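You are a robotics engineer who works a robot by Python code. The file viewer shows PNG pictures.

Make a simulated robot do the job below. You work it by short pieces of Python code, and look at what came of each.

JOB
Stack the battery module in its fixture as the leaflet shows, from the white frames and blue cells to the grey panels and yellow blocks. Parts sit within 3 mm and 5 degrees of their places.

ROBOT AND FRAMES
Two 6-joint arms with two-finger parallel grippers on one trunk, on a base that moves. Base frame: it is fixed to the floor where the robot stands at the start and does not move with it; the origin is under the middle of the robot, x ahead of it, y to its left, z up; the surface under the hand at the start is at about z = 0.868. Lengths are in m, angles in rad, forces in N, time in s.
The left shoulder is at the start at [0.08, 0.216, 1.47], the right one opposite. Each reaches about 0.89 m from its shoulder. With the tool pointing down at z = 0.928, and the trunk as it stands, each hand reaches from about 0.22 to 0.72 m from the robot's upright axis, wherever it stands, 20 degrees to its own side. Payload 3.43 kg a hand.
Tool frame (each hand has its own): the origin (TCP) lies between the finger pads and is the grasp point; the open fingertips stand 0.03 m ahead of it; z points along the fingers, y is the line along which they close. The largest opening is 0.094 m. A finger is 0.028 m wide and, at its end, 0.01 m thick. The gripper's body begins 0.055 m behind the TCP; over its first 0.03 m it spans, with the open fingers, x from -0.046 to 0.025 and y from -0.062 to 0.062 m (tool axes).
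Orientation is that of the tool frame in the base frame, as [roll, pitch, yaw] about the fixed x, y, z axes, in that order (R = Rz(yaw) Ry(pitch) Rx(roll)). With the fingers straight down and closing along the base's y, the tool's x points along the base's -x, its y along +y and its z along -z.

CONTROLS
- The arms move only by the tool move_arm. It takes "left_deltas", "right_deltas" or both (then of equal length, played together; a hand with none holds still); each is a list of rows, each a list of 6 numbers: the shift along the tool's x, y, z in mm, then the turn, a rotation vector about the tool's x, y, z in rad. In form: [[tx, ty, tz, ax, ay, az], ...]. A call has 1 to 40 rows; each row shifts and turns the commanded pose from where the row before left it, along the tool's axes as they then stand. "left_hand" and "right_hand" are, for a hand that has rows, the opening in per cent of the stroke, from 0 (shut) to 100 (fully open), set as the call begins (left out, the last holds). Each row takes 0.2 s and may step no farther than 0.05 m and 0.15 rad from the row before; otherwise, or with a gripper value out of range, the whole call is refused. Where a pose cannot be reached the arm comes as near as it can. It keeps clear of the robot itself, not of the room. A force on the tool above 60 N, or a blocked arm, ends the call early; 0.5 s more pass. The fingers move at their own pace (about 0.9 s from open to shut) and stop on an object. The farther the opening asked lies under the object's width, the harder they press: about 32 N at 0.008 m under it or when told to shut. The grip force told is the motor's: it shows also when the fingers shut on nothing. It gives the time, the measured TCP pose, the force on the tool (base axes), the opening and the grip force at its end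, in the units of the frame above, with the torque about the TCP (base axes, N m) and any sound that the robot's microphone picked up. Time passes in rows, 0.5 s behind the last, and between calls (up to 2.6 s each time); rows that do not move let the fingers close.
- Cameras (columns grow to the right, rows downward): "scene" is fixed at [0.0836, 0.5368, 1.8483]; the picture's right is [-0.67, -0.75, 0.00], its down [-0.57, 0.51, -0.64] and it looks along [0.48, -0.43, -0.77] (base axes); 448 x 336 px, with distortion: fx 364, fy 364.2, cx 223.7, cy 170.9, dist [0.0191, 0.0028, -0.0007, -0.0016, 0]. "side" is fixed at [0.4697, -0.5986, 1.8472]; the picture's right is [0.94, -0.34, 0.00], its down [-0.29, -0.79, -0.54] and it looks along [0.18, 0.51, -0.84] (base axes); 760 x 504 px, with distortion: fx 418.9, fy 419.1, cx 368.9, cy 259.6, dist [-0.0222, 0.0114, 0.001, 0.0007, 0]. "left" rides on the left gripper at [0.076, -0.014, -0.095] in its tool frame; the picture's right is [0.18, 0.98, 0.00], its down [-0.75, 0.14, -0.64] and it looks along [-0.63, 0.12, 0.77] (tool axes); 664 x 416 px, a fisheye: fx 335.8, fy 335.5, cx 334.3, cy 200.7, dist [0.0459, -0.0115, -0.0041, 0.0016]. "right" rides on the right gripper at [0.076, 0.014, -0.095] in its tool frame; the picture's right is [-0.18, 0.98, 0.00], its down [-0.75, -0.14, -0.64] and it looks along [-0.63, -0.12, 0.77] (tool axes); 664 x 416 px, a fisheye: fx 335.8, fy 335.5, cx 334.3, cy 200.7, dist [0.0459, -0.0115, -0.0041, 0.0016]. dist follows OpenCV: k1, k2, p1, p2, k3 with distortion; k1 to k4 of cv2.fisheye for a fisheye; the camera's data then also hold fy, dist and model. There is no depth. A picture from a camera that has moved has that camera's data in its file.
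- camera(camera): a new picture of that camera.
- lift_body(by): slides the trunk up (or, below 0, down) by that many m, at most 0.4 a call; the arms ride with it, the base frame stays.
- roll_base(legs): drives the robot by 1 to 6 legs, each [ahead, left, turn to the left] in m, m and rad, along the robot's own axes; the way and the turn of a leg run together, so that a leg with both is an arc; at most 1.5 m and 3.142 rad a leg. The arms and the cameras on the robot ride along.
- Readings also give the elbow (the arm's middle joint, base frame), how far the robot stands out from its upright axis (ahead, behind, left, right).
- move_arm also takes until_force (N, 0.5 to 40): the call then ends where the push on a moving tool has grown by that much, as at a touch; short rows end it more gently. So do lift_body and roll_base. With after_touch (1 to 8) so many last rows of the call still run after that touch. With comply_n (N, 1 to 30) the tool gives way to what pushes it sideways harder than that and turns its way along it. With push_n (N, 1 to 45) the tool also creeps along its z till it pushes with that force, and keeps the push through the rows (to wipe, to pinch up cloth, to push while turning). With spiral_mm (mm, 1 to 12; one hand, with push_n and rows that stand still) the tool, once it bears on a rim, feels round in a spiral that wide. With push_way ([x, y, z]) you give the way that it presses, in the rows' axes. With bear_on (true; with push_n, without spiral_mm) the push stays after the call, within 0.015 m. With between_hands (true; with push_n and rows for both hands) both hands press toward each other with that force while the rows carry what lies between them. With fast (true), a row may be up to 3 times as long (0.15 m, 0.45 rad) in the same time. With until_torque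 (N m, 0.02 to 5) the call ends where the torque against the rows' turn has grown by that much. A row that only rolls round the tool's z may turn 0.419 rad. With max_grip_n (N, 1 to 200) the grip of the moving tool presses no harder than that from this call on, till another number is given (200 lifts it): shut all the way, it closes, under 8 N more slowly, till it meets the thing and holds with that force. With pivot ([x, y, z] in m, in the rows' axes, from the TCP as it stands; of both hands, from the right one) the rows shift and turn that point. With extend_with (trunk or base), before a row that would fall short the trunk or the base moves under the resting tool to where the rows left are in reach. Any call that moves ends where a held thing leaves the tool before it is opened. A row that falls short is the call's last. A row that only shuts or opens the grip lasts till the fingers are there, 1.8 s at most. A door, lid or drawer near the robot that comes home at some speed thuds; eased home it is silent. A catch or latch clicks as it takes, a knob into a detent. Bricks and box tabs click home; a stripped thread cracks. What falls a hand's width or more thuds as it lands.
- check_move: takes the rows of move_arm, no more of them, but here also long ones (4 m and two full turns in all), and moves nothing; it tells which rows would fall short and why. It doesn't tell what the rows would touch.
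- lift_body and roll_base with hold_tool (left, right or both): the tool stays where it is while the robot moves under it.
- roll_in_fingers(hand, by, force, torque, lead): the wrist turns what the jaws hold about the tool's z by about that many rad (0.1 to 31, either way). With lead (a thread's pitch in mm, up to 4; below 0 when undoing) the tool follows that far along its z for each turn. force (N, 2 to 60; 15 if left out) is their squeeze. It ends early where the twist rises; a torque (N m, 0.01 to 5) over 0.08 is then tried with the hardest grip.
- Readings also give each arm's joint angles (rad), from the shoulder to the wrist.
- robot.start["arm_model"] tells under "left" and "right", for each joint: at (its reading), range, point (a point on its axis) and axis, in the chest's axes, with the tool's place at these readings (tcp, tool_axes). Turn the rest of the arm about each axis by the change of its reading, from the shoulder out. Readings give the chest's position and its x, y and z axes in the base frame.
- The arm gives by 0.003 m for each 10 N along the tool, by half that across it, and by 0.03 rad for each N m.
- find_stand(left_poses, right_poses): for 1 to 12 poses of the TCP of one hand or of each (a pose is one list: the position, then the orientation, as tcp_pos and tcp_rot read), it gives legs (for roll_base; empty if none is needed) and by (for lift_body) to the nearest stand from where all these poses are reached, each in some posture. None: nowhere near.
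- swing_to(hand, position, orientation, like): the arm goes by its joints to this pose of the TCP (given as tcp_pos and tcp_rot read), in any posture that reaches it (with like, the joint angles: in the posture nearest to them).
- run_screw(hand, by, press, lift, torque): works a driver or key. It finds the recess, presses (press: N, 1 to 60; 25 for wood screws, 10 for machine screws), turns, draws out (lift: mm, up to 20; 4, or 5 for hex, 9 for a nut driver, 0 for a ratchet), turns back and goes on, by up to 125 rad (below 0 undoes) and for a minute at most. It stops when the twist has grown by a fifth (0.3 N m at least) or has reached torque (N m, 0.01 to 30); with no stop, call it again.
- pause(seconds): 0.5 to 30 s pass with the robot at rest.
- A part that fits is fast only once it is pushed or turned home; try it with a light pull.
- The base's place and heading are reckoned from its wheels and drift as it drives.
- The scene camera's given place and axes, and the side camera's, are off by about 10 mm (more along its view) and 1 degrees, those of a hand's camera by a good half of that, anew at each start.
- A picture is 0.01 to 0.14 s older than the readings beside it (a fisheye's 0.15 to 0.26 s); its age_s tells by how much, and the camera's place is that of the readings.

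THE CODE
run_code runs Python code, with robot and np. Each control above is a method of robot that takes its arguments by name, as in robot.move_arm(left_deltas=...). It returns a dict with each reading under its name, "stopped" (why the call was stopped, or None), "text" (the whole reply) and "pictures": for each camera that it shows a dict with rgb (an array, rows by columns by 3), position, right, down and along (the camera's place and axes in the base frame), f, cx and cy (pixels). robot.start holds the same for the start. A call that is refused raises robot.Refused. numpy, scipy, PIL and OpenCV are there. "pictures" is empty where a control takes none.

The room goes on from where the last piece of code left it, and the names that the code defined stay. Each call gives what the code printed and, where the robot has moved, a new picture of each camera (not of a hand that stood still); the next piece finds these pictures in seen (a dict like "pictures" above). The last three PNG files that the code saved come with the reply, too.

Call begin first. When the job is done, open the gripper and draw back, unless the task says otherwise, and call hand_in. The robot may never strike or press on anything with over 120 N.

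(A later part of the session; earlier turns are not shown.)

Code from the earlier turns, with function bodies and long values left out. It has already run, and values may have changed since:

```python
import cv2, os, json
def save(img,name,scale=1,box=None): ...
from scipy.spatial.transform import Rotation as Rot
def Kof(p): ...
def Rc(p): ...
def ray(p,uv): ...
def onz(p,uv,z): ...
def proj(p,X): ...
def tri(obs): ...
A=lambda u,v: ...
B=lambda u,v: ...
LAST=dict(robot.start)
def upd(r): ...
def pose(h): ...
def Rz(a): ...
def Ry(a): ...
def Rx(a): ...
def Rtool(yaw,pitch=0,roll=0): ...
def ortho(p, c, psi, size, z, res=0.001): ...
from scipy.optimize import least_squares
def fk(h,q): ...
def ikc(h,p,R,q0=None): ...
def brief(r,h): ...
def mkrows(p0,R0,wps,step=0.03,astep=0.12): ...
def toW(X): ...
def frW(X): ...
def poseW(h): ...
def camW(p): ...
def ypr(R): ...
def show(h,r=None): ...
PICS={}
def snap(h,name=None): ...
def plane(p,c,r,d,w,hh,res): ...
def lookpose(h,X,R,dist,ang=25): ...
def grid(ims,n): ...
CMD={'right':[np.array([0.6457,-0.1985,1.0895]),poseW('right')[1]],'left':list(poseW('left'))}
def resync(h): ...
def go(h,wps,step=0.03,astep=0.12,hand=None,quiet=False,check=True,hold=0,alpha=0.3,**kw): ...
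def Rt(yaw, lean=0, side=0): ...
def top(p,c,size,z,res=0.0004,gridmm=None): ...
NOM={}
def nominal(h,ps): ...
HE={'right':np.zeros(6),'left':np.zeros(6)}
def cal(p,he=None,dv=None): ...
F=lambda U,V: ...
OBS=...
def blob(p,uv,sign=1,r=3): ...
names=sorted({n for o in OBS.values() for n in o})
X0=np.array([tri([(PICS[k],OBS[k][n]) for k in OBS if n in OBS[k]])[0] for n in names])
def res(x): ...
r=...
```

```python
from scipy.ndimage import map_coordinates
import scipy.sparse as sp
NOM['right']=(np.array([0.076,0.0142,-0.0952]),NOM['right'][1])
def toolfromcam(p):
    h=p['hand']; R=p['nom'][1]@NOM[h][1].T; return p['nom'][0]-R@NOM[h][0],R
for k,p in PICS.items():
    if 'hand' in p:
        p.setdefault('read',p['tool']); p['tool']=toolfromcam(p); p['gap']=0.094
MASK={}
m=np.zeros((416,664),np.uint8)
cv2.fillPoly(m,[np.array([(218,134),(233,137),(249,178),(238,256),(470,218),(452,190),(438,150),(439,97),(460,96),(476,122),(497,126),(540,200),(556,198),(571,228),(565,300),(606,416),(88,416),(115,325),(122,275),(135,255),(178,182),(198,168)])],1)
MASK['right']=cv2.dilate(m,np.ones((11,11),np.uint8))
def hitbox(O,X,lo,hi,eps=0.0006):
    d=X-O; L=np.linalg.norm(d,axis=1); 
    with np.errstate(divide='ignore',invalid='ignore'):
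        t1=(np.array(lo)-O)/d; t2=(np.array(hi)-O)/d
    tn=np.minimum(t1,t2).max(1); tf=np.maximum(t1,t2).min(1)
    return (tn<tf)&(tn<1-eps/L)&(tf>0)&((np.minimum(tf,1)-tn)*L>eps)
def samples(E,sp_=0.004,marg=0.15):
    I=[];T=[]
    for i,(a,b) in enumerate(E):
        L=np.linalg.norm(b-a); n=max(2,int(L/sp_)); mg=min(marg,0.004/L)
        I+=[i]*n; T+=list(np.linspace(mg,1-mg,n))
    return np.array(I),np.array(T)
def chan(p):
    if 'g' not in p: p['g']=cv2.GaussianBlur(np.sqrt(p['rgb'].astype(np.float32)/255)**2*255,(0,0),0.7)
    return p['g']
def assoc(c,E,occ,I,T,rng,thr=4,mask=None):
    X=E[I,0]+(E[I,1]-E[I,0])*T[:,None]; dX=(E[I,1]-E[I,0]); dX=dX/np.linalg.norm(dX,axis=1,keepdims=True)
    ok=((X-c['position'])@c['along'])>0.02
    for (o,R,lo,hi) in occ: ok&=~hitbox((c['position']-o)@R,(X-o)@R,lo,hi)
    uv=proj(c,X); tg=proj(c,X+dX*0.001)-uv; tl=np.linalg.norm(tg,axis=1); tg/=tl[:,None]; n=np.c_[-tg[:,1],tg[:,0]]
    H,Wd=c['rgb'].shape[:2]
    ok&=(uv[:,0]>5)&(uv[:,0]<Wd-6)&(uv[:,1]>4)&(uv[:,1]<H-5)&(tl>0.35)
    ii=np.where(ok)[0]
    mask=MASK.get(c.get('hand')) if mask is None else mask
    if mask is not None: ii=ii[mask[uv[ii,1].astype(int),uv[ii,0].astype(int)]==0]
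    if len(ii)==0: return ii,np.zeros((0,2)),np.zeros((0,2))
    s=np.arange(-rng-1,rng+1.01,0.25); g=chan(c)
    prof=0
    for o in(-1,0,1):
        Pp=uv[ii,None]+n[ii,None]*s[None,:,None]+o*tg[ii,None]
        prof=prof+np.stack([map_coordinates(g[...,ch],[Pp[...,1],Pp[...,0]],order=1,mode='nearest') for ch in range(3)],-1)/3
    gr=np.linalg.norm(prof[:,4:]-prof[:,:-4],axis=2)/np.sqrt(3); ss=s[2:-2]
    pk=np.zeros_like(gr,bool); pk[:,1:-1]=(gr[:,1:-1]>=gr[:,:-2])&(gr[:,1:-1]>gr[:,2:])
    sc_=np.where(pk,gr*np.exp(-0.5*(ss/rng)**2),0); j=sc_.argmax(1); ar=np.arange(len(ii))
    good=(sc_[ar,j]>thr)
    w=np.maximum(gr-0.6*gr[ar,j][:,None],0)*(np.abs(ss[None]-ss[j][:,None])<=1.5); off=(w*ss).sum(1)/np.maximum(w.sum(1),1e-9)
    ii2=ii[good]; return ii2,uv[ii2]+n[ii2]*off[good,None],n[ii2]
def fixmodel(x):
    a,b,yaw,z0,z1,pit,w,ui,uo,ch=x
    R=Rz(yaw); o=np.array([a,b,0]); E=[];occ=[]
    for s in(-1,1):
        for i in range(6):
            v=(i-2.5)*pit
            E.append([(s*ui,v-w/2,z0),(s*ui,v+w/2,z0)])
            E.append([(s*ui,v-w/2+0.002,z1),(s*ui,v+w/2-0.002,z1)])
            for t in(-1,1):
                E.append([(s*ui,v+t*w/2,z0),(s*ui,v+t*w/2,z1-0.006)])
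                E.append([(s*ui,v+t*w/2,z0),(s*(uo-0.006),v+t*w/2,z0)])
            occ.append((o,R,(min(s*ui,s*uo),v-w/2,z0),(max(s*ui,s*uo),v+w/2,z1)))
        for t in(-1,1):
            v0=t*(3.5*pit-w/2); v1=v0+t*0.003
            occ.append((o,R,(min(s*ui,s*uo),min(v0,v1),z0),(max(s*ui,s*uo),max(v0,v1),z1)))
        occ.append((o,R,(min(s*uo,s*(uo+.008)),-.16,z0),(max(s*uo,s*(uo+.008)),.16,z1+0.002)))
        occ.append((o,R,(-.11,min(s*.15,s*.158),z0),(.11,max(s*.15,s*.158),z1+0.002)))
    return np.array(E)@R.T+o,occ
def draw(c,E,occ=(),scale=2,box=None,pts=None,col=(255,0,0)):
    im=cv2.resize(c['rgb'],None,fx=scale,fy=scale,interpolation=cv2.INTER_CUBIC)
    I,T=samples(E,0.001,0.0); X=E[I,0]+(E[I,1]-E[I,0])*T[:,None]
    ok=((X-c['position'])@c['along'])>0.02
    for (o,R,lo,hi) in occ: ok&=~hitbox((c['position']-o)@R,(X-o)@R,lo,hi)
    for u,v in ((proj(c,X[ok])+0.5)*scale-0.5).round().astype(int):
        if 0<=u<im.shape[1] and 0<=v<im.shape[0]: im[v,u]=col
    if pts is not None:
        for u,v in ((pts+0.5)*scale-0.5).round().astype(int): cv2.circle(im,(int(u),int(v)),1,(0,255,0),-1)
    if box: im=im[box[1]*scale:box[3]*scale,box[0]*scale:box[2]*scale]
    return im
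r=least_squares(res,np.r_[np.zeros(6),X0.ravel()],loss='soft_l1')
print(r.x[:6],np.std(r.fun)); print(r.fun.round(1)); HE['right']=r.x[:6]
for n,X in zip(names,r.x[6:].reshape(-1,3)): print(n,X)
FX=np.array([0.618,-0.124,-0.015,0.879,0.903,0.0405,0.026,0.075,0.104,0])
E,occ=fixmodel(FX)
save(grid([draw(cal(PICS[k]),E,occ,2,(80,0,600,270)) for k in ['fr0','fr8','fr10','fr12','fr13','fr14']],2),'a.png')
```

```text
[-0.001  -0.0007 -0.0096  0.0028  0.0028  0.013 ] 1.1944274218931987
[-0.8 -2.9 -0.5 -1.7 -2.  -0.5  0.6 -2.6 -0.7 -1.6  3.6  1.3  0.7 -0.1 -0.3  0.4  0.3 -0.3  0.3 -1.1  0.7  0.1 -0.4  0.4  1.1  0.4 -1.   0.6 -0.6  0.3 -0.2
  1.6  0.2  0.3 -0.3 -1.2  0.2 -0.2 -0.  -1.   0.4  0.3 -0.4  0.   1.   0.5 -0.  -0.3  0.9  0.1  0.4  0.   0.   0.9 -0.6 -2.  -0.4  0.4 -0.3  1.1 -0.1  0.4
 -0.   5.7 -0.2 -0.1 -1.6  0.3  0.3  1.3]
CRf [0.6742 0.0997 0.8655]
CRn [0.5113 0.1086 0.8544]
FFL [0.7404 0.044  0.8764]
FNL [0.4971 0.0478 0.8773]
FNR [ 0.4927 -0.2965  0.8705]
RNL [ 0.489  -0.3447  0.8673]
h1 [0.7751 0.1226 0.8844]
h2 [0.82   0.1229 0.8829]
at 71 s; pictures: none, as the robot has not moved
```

View /workdir/runs/start0/a.png

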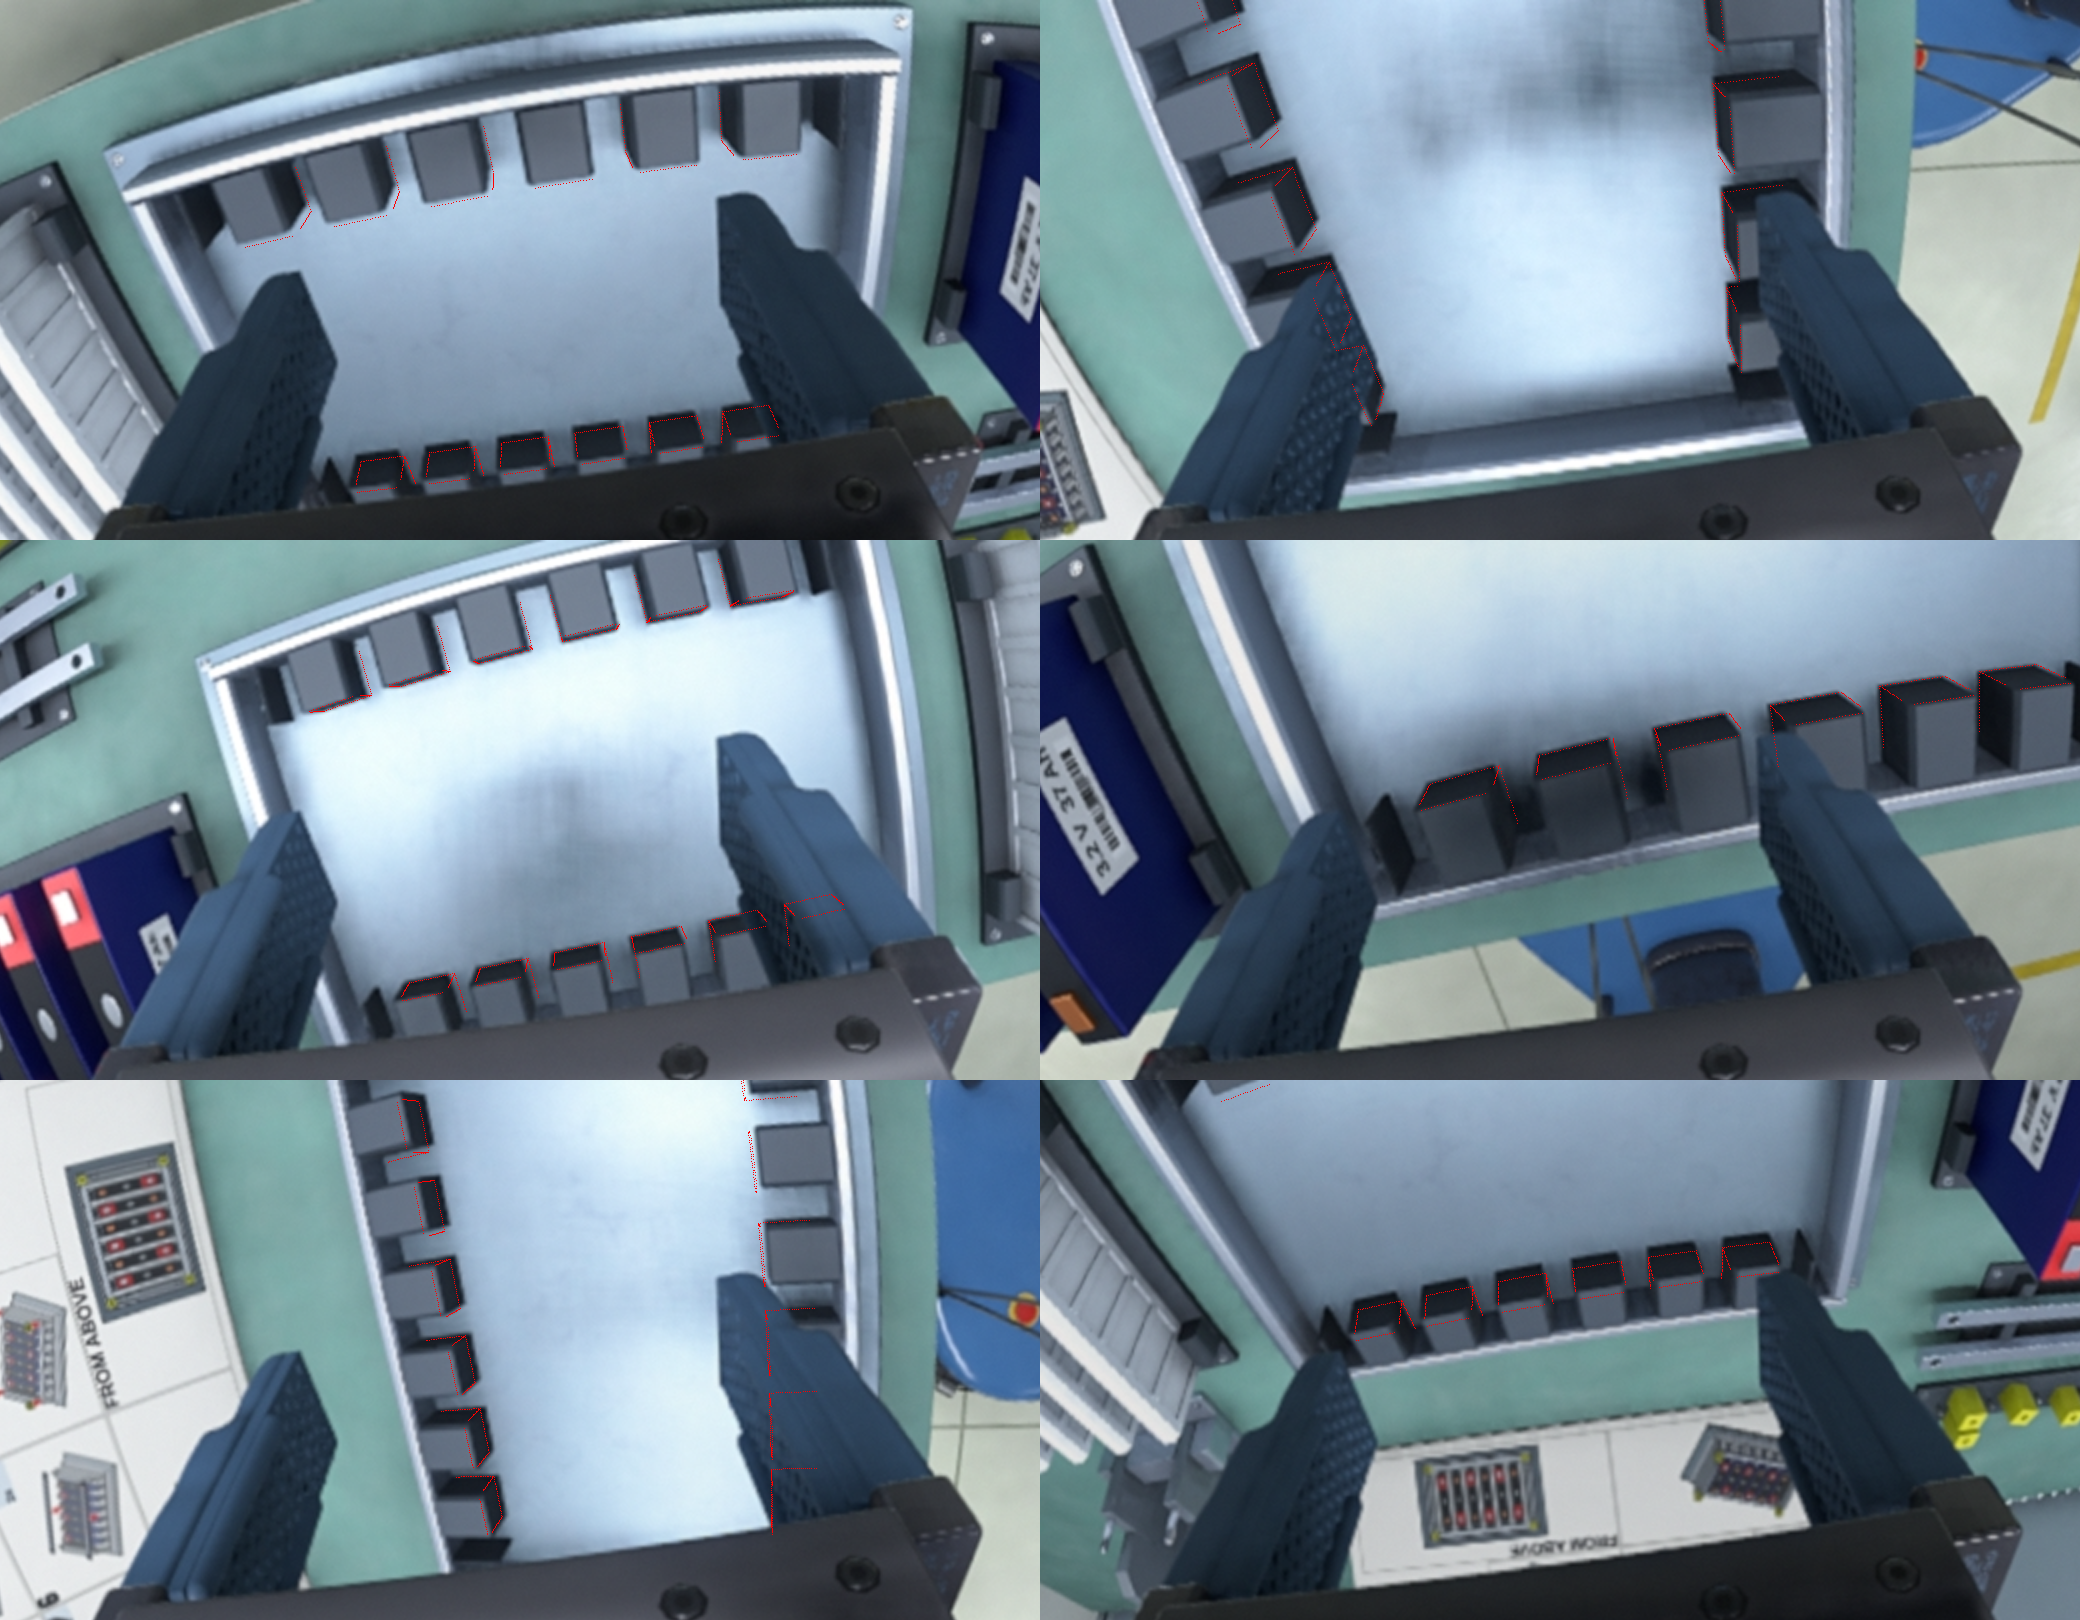

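```python
def bundle(keys,model,x0,free,he_free=(),dv_sig=(0.001,0.002),rngs=(6,4,3,2),dv0=None,xsig=None,thr=4,spc=0.004,verbose=True):
    x=np.array(x0,float); free=list(free); hs=list(he_free)
    he={h:HE[h].copy() for h in HE}; dv={k:(np.zeros(6) if dv0 is None or k not in dv0 else dv0[k].copy()) for k in keys}
    sg=np.r_[[dv_sig[0]]*3,[dv_sig[1]]*3]; nf=len(free); nh=6*len(hs)
    def cam(k,he,d): return cal(PICS[k],he[PICS[k]['hand']],d) if 'hand' in PICS[k] else PICS[k]
    for rng in rngs:
        E,occ=model(x); I,T=samples(E,spc); A_={}
        for k in keys: A_[k]=assoc(cam(k,he,dv[k]),E,occ,I,T,rng,thr,PICS[k].get('mask'))
        def unpack(z):
            xx=x.copy(); xx[free]=z[:nf]; hh=dict(he)
            for i,h in enumerate(hs): hh[h]=z[nf+6*i:nf+6*i+6]
            return xx,hh,z[nf+nh:].reshape(-1,6)
        def f(z):
            xx,hh,dd=unpack(z); E,_=model(xx); X=E[I,0]+(E[I,1]-E[I,0])*T[:,None]; out=[]
            for j,k in enumerate(keys):
                ii,uv,n=A_[k]
                e=((proj(cam(k,hh,dd[j]),X[ii])-uv)*n).sum(1) if len(ii) else np.zeros(0)
                s0=0.25*rng
                out.append(np.sign(e)*s0*np.sqrt(np.log1p((e/s0)**2))/0.8); out.append(dd[j]/sg)
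            for h in hs: out.append(hh[h]/np.r_[[0.006]*3,[0.01]*3])
            if xsig is not None: out.append((xx-x0)[free]/np.array(xsig)[free])
            return np.concatenate(out)
        z0=np.r_[x[free],np.concatenate([he[h] for h in hs]) if hs else [],np.concatenate([dv[k] for k in keys])]
        S=np.zeros((len(f(z0)),len(z0)),bool); S[:,:nf+nh]=1; o=0
        for j,k in enumerate(keys):
            n=len(A_[k][0])+6; S[o:o+n,nf+nh+6*j:nf+nh+6*j+6]=1; o+=n
        z=z0.copy(); lam=1e-6
        for it in range(8):
            f0=f(z); J=np.zeros((len(f0),len(z)))
            for i in range(nf+nh):
                d=np.zeros(len(z)); d[i]=1e-6; J[:,i]=(f(z+d)-f0)/1e-6
            for i in range(6):
                d=np.zeros(len(z)); d[nf+nh+i::6]=1e-6; df=(f(z+d)-f0)/1e-6
                for j in range(len(keys)): J[:,nf+nh+6*j+i]=df*S[:,nf+nh+6*j+i]
            H=J.T@J+np.eye(len(z))*100; st=-np.linalg.solve(H,J.T@f0); t=1
            while t>0.01 and (f(z+t*st)**2).sum()>(f0**2).sum(): t/=2
            z=z+t*st
            if np.abs(t*st).max()<1e-5: break
        x,he,dd=unpack(z); dv={k:dd[j] for j,k in enumerate(keys)}
    sd_=np.sqrt(np.diag(np.linalg.inv(H)))
    if verbose:
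        print('n',[len(A_[k][0]) for k in keys],'rms',np.sqrt(np.mean(f(z)**2))*0.8)
        print('x',x); print('sd(mm)',(sd_[:nf+nh]*1000).round(2))
        for h in hs: print(h,he[h])
    return x,he,dv,A_
keys=['fr%d'%i for i in range(15)]
import time; t0=time.time()
x,he,dv,A_=bundle(keys,fixmodel,FX,range(8),['right'],rngs=(7,5,3,2,2))
print(time.time()-t0)
for k in keys:
    p=PICS[k]; print(k,(dv[k][:3]*1000).round(1),np.degrees(dv[k][3:]).round(2),'vs read',((p['tool'][0]+dv[k][:3]-p['read'][0])*1000).round(1),np.degrees(Rot.from_matrix(Rot.from_rotvec(dv[k][3:]).as_matrix()@p['tool'][1]@p['read'][1].T).as_rotvec()).round(2))
E,occ=fixmodel(x)
save(grid([draw(cal(PICS[k],he['right'],dv[k]),E,occ,2,(100,0,580,270)) for k in ['fr0','fr8','fr10','fr12']],2),'a.png')
```

```text
n [195, 162, 51, 53, 86, 180, 105, 241, 136, 144, 204, 185, 134, 171, 139] rms 0.2680072585575015
x [ 0.6162 -0.1245 -0.0184  0.8726  0.8994  0.0413  0.026   0.0751  0.104   0.    ]
sd(mm) [0.36 0.28 3.3  2.14 2.1  0.16 0.12 0.29 0.59 0.55 1.97 1.27 1.36 3.32]
right [-0.001   0.001  -0.0073  0.0057  0.0001  0.0125]
2.3265039920806885
fr0 [-1.7  0.1 -0.1] [-0.05  0.01  0.04] vs read [-2.7 -1.   0.4] [-0.05 -0.08  0.05]
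fr1 [ 0.8 -0.2 -0.7] [0.   0.02 0.04] vs read [-0.   0.  -0.6] [-0.11 -0.03  0.05]
fr2 [ 0.2 -0.2  0.8] [-0.02 -0.01  0.01] vs read [-0.9 -0.2 -0.4] [-0.04  0.01  0.07]
fr3 [ 0.4 -0.4 -0.2] [ 0.   -0.01 -0.06] vs read [-1.2 -0.9 -0.3] [-0.16  0.08 -0.02]
fr4 [0.2 1.  0.3] [ 0.05 -0.01 -0.02] vs read [-1.1  1.2 -0.4] [-0.03  0.03  0.03]
fr5 [ 0. -0. -1.] [ 0.    0.01 -0.  ] vs read [-1.3  1.6 -0.6] [ 0.03 -0.14 -0.12]
fr6 [ 0.2 -0.3 -0. ] [-0.02 -0.01  0.01] vs read [-2.6 -0.2  1.1] [ 0.09  0.07 -0.08]
fr7 [-0.1  0.3  0.6] [-0.04 -0.01  0.07] vs read [-1.6  0.5 -0. ] [-0.07 -0.03  0.03]
fr8 [-0.1  1.2  0.1] [ 0.01 -0.02  0.02] vs read [0.1 0.3 0.7] [-0.01 -0.04 -0.  ]
fr9 [-0.  -0.4 -0.6] [ 0.01 -0.02  0.13] vs read [-0.5  0.3  1. ] [-0.04 -0.03 -0.01]
fr10 [-0.9 -0.9 -0.7] [-0.04  0.03  0.06] vs read [-1.7  0.2 -0.8] [-0.08  0.11  0.01]
fr11 [ 1.7 -0.2  0.6] [-0.02  0.06 -0.1 ] vs read [-1.  -0.2  0.2] [ 0.06  0.2  -0.03]
fr12 [-0.3  0.5  0.6] [-0.02  0.02 -0.08] vs read [-1.6 -0.5 -0.1] [-0.   -0.02 -0.02]
fr13 [ 0.5  0.2 -0.5] [-0.01 -0.01 -0.09] vs read [-1.7  0.9  0.2] [-0.07 -0.01 -0.09]
fr14 [-0.7 -0.4  0.9] [ 0.02 -0.01 -0.07] vs read [-2.8  0.4  0.2] [0.11 0.02 0.1 ]
at 71 s; pictures: a.png
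```

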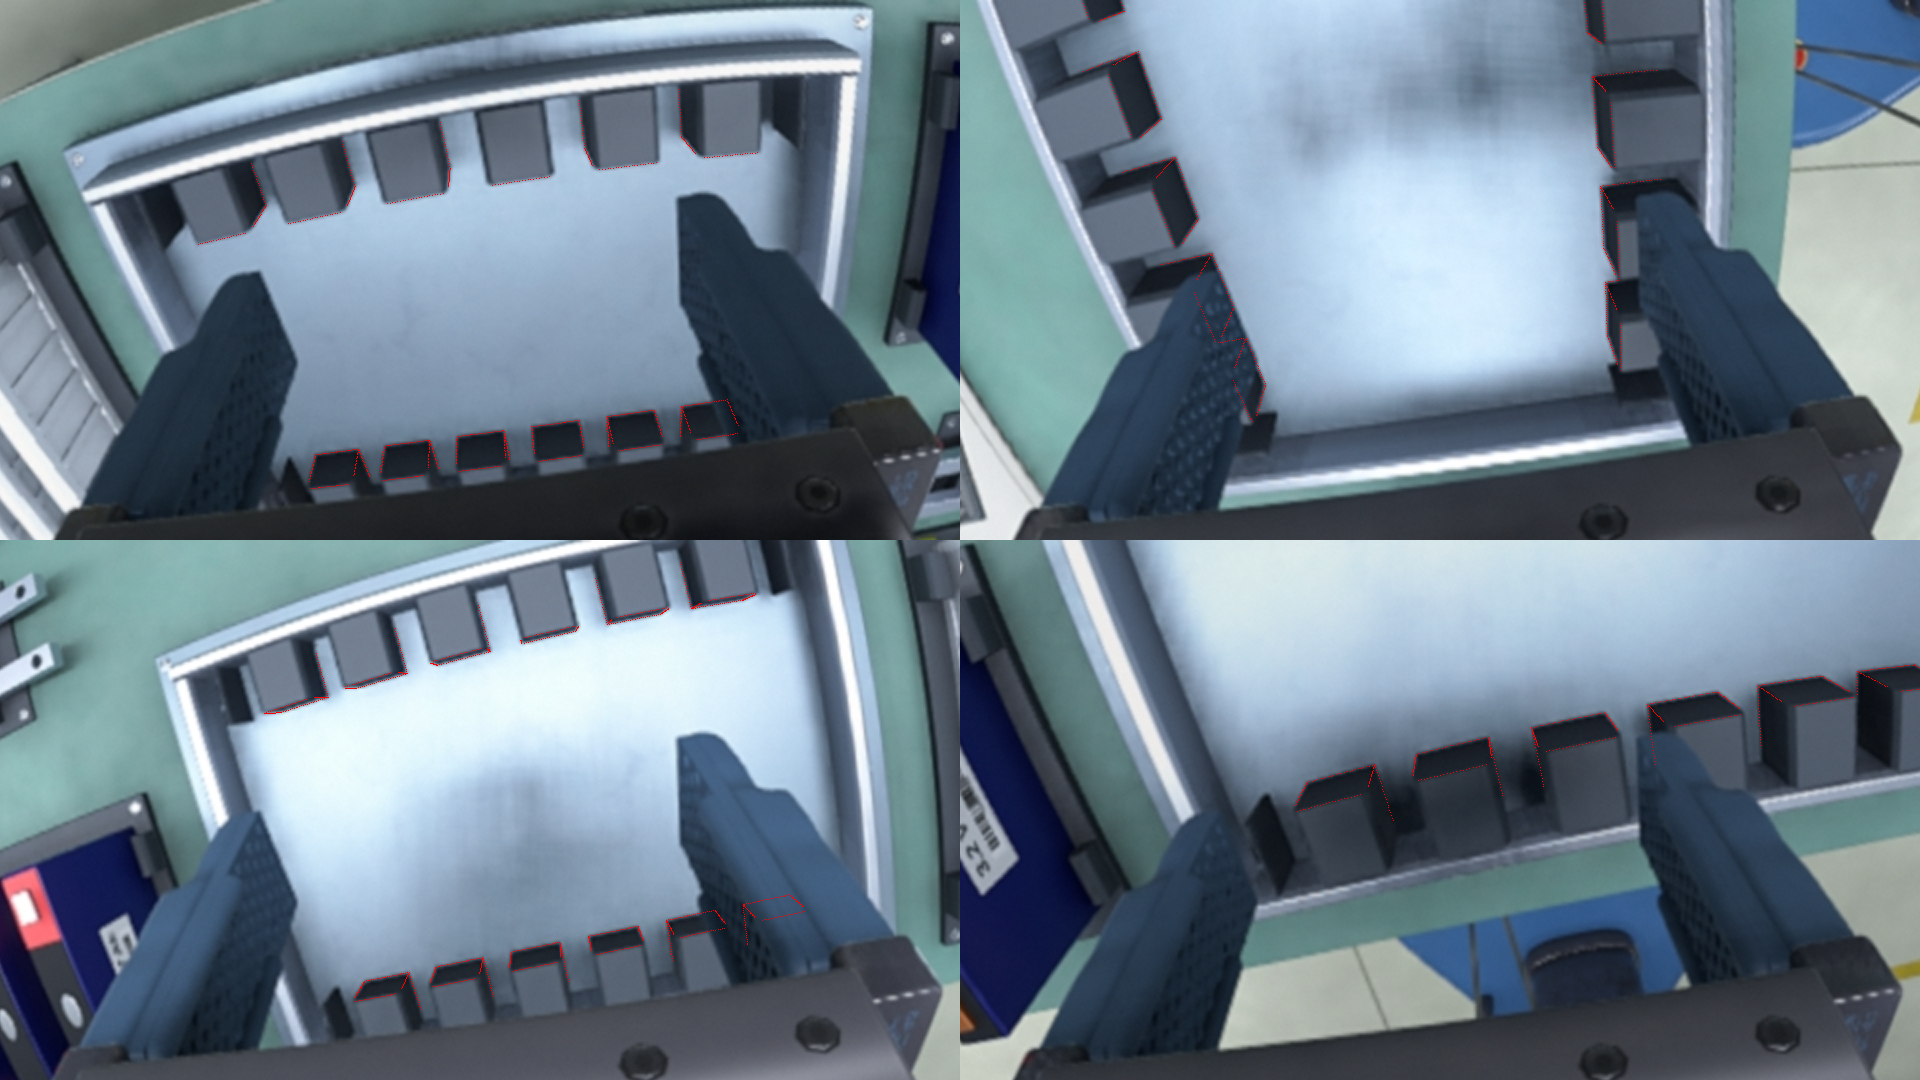

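```python
HE['right']=he['right']; FX=x.copy(); DV=dict(dv)
def snap(h,name=None):
    r=robot.camera(camera=h); p=camW(r['pictures'][h])
    if h in('left','right'):
        p['hand']=h; p['nom']=(p['position'].copy(),Rc(p).copy()); p['read']=poseW(h); p['gap']=LAST[h+'_finger_gap']; p['cmd']=tuple(CMD[h])
        p['tool']=toolfromcam(p) if h in NOM else p['read']
    if name: PICS[name]=p
    return p
def grip(h,pct,n=1,quiet=False,**kw):
    r=upd(robot.move_arm(**{h+'_deltas':[[0.]*6]*n,h+'_hand':pct},**kw))
    if not quiet: show(h,r)
    return r
go('right',[((0.60,-0.125,0.97),Rt(0))],hold=2)
for pct in(100,70,40,20):
    grip('right',pct,3); snap('right','gr%d'%pct)
save(grid([cv2.resize(PICS['gr%d'%k]['rgb'][60:280,150:540],None,fx=2.5,fy=2.5,interpolation=cv2.INTER_CUBIC) for k in(100,70,40,20)],2),'a.png')
grip('right',100)
go('right',[((0.56,-0.125,1.03),Rt(0))],quiet=True)
for i,(p,R) in enumerate([((0.50,-0.36,1.03),Rt(0)),((0.50,-0.50,1.03),Rt(0)),((0.52,-0.63,1.03),Rt(0)),((0.63,-0.57,1.04),Rt(0)),((0.63,-0.42,1.04),Rt(0))]):
    go('right',[(p,R)],hold=3); snap('right','rk%d'%i)
save(grid([PICS['rk%d'%i]['rgb'][:300] for i in range(5)],2),'b.png',1.4)
```

```text
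err [-1.5  1.1  1.9] t=72.9 r W=[ 0.5985 -0.1239  0.9719] ypr=[ 0.03 -0.17 -0.03] F=[-0.1 -1.1  0.5] T=[-0.02 -0.04 -0.06] gap=0.0942 gf=0.0 q=[-0.431, 0.38, 0.0, 1.29, 0.002, -1.674, 0.426] cz=1.506
t=73.5 r W=[ 0.5989 -0.1238  0.9718] ypr=[ 0.03 -0.17 -0.03] F=[-1.1  0.6  0. ] T=[-0.   -0.01  0.02] gap=0.0942 gf=0.0 q=[-0.431, 0.379, 0.0, 1.292, 0.002, -1.674, 0.428] cz=1.506
t=74.9 r W=[ 0.5985 -0.125   0.9725] ypr=[ 0.03 -0.17 -0.03] F=[-0.3  0.3  0.3] T=[-0.01  0.03  0.01] gap=0.0661 gf=0.0 q=[-0.431, 0.38, 0.0, 1.293, 0.002, -1.676, 0.428] cz=1.5052
t=76.1 r W=[ 0.5988 -0.1248  0.9722] ypr=[ 0.03 -0.17 -0.03] F=[ 0.3  0.  -0.8] T=[-0.01  0.   -0.03] gap=0.038 gf=0.0 q=[-0.431, 0.38, 0.0, 1.292, 0.002, -1.676, 0.428] cz=1.5052
t=77.3 r W=[ 0.5981 -0.1261  0.9718] ypr=[ 0.03 -0.17 -0.03] F=[-0.9  0.3  0.3] T=[-0.   -0.02 -0.01] gap=0.019 gf=0.0 q=[-0.431, 0.379, 0.0, 1.293, 0.002, -1.676, 0.426] cz=1.5052
t=78.7 r W=[ 0.5986 -0.1258  0.9717] ypr=[0.09 0.06 0.15] F=[ 0.1  0.1 -1.1] T=[-0.03 -0.03  0.  ] gap=0.0936 gf=0.0 q=[-0.431, 0.377, 0.0, 1.295, 0.002, -1.672, 0.426] cz=1.5052
err [-2.5 -1.   1.5] t=82.4 r W=[ 0.4975 -0.361   1.0315] ypr=[0.21 0.06 0.15] F=[-1.3 -0.2  0.5] T=[-0.03 -0.03  0.01] gap=0.0936 gf=0.0 q=[0.096, 0.005, 0.0, 1.981, 0.003, -1.984, -0.099] cz=1.5052
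err [ 0.6 -2.2  0.3] t=84.2 r W=[ 0.5006 -0.5022  1.0303] ypr=[0.21 0.06 0.15] F=[-0.2 -0.7  0.6] T=[-0.02 -0.01 -0.01] gap=0.0936 gf=0.0 q=[0.464, 0.117, 0.0, 1.845, 0.002, -1.963, -0.468] cz=1.5052
err [-1.  -1.7 -0.5] t=85.9 r W=[ 0.519  -0.6317  1.0295] ypr=[0.21 0.06 0.15] F=[-0.5  0.6 -0.2] T=[-0.   -0.02  0.01] gap=0.0936 gf=0.0 q=[0.695, 0.353, 0.0, 1.511, 0.002, -1.866, -0.698] cz=1.5052
err [ 0.9 -1.5 -2.2] t=87.6 r W=[ 0.6309 -0.5715  1.0378] ypr=[0.09 0.06 0.15] F=[-0.1  0.2 -0.1] T=[ 0.02  0.05 -0.02] gap=0.0936 gf=0.1 q=[0.469, 0.534, 0.0, 1.251, 0.002, -1.787, -0.473] cz=1.5046
err [ 3.3  1.2 -2.2] t=89.4 r W=[ 0.6333 -0.4188  1.0378] ypr=[ 0.09  0.11 -0.09] F=[ 0.  -0.3 -0.5] T=[-0.02 -0.01  0.02] gap=0.0936 gf=0.1 q=[0.183, 0.393, 0.0, 1.48, -0.002, -1.871, -0.188] cz=1.504
at 89 s; pictures: scene, right, side, a.png, b.png
```

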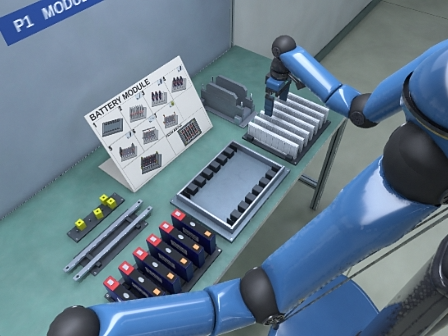

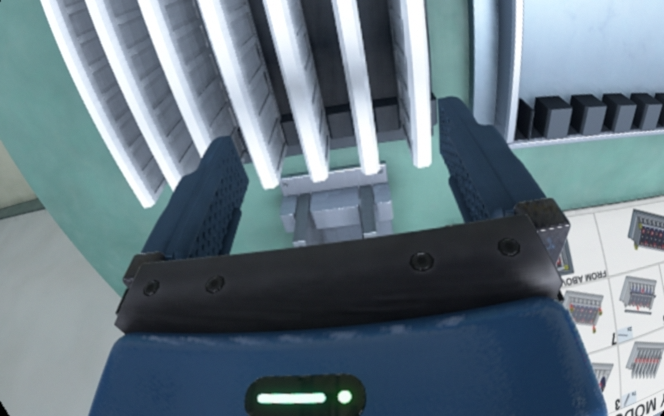

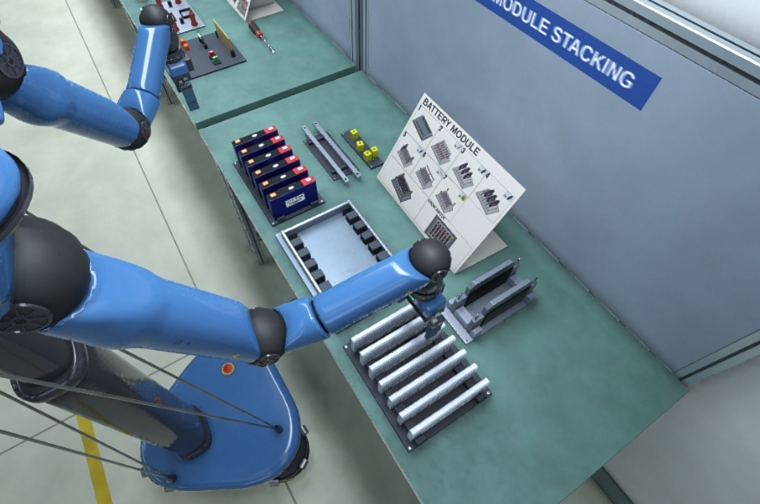

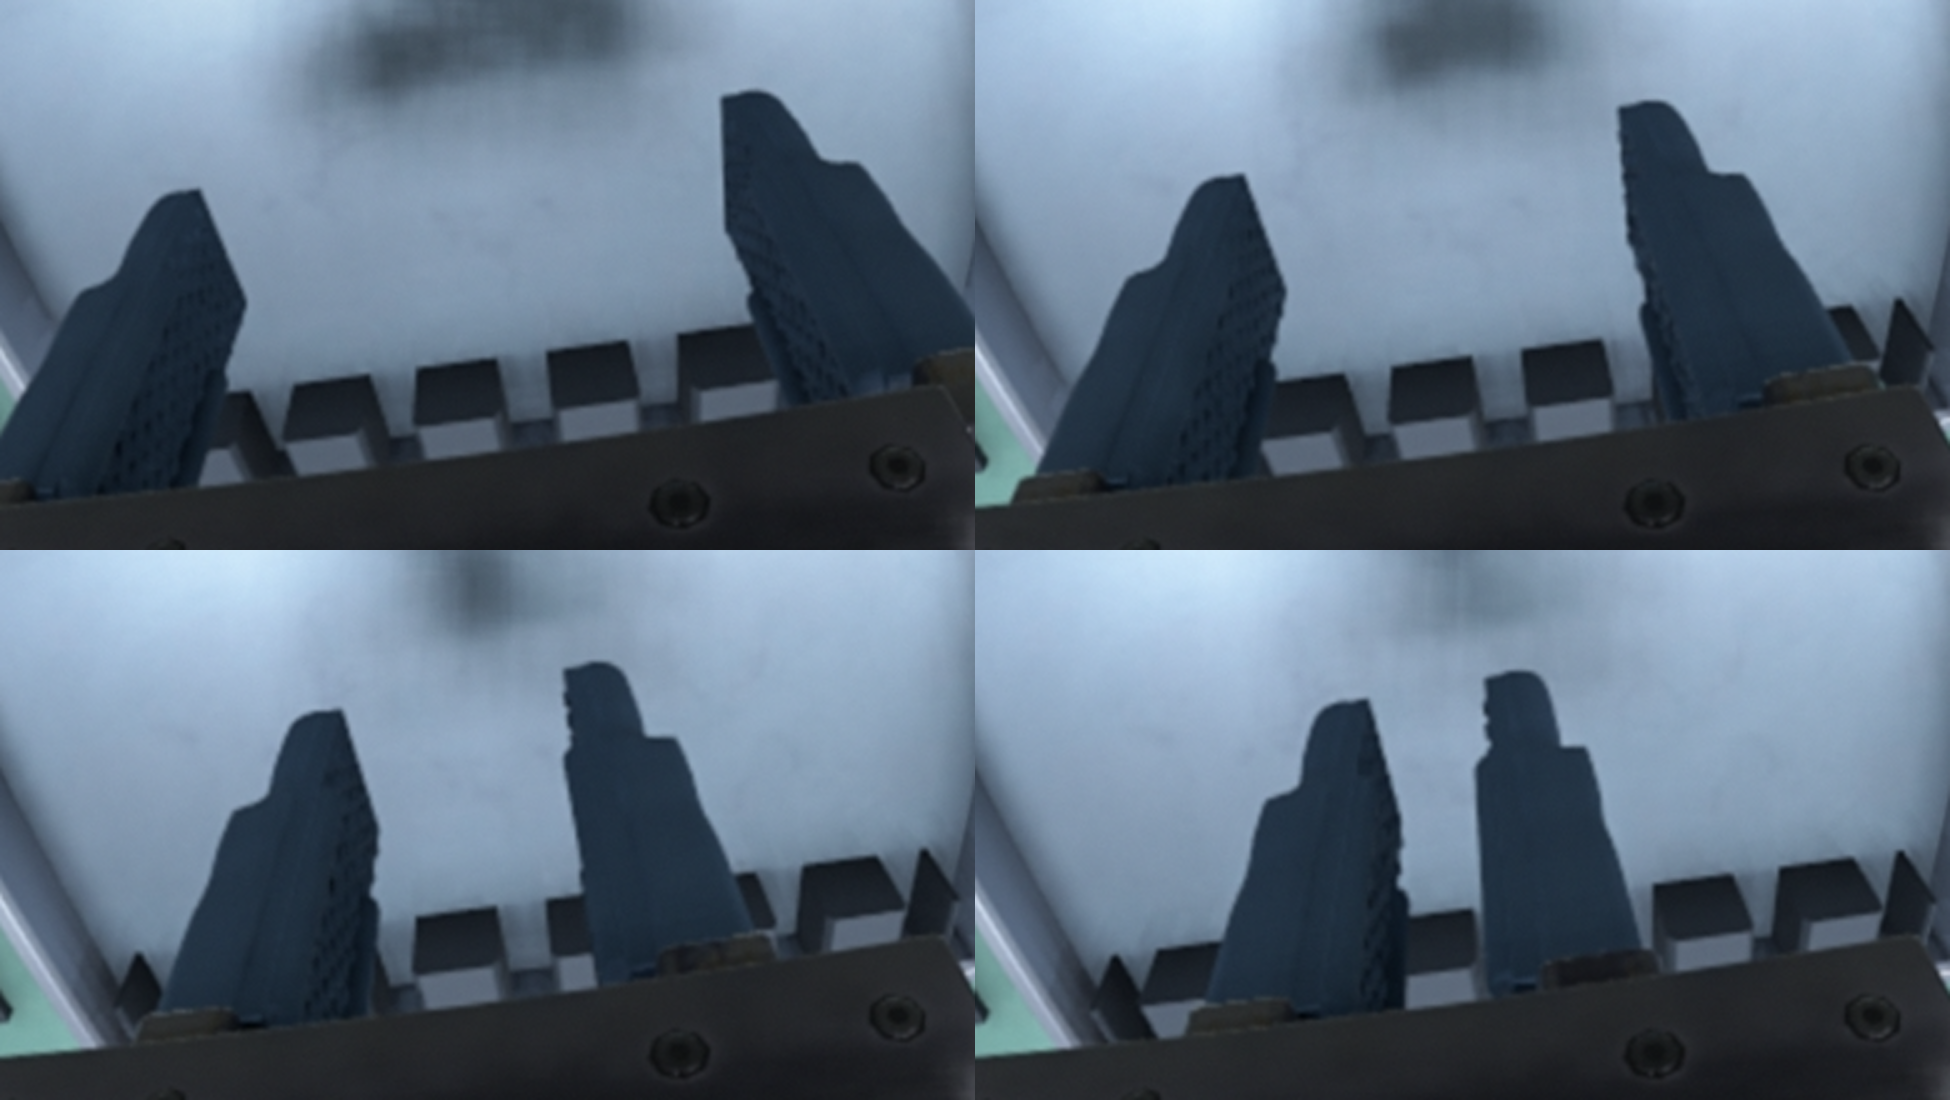

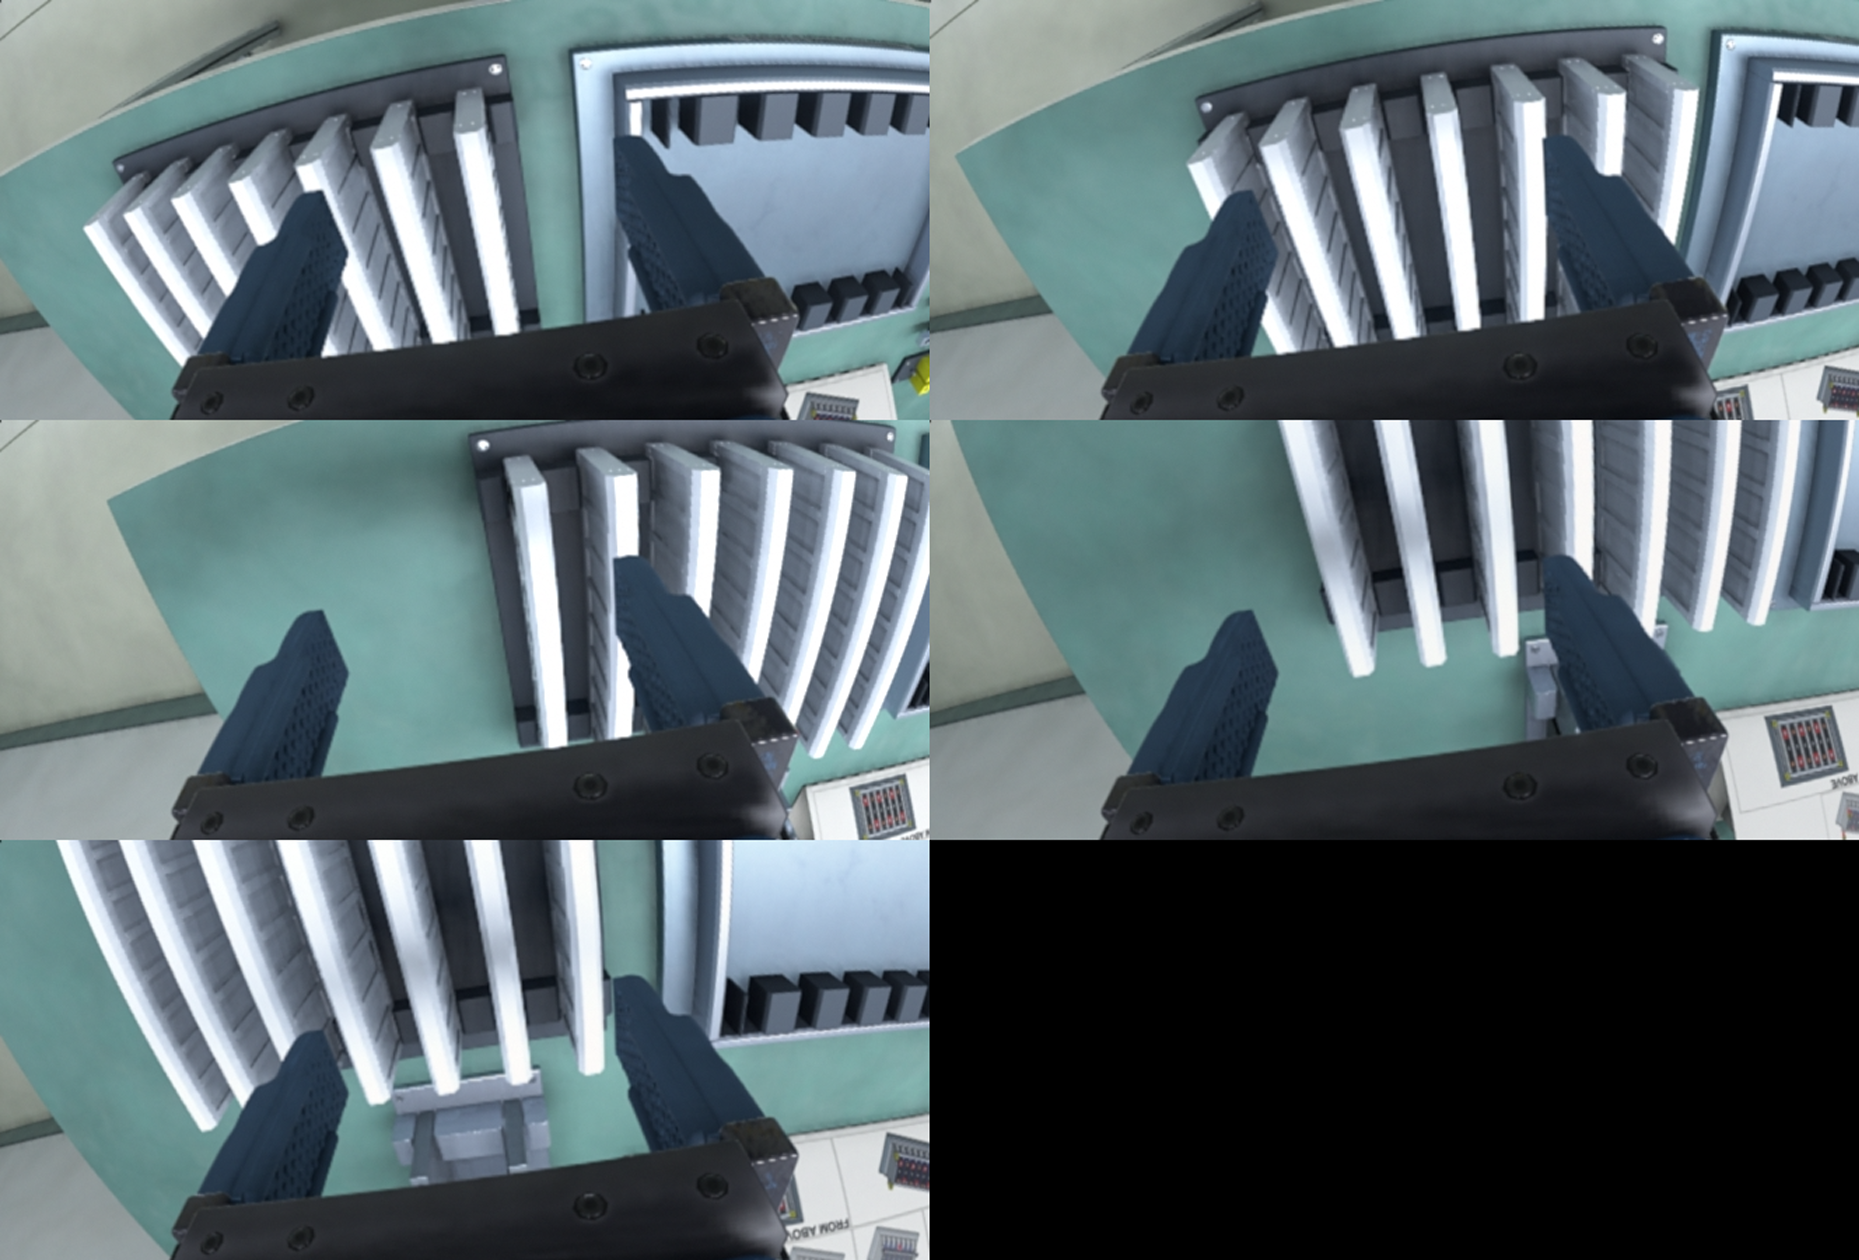

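```python
def toolcam(p,he=None):
    q=dict(p); q['tool']=(np.zeros(3),np.eye(3)); return cal(q,he)
G=lambda U,V:(150+((U%975)+.5)/2.5-.5,60+((V%550)+.5)/2.5-.5)
FT={'right':[('gr100',-1,1,G(200,189)),('gr100',-1,-1,G(245,302)),('gr100',1,1,G(721,98)),('gr100',1,-1,G(725,230)),('gr70',-1,1,G(1243,174)),('gr70',-1,-1,G(1285,292)),('gr70',1,1,G(1619,107)),('gr40',-1,1,G(342,709)),('gr40',-1,-1,G(378,830)),('gr40',1,1,G(564,669)),('gr20',-1,1,G(1367,699)),('gr20',-1,-1,G(1401,822)),('gr20',1,1,G(1484,678))]}
def ftfit(h):
    def f(z):
        x0,hw,y0,dy,zz,yaw,roll=z; R=Rz(yaw)@Rx(roll)
        return np.concatenate([proj(toolcam(PICS[k]),R@np.array([x0+sx*hw,y0+sy*(PICS[k]['gap']/2+dy),0])+[0,0,zz])-uv for k,sy,sx,uv in FT[h]])
    r=least_squares(f,[0,0.013,0,0,0.03,0,0]); print('x0,hw,y0,dy,z,yaw,roll',r.x,np.std(r.fun),np.sqrt(np.diag(np.linalg.inv(r.jac.T@r.jac)))*np.std(r.fun))
ftfit('right')
save(grid([top(cal(PICS[k]),(0.6,-0.48),(0.28,0.36),0.925,0.0005,20) for k in ['rk0','rk1','rk3','rk4']],2),'a.png')
save(plane(cal(PICS['fr1']),(0.6,-0.355,0.90),(-1,0,0),(0,0,-1),0.26,0.09,0.0002),'b.png')
save(PICS['rk2']['rgb'],'c.png',6,(320,0,620,110))
```

```text
x0,hw,y0,dy,z,yaw,roll [-0.0009  0.0136 -0.0001  0.001   0.0322  0.0054 -0.0006] 0.3131124502467277 [0.0002 0.0001 0.0001 0.0001 0.0004 0.0022 0.0043]
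at 89 s; pictures: a.png, b.png, c.png
```

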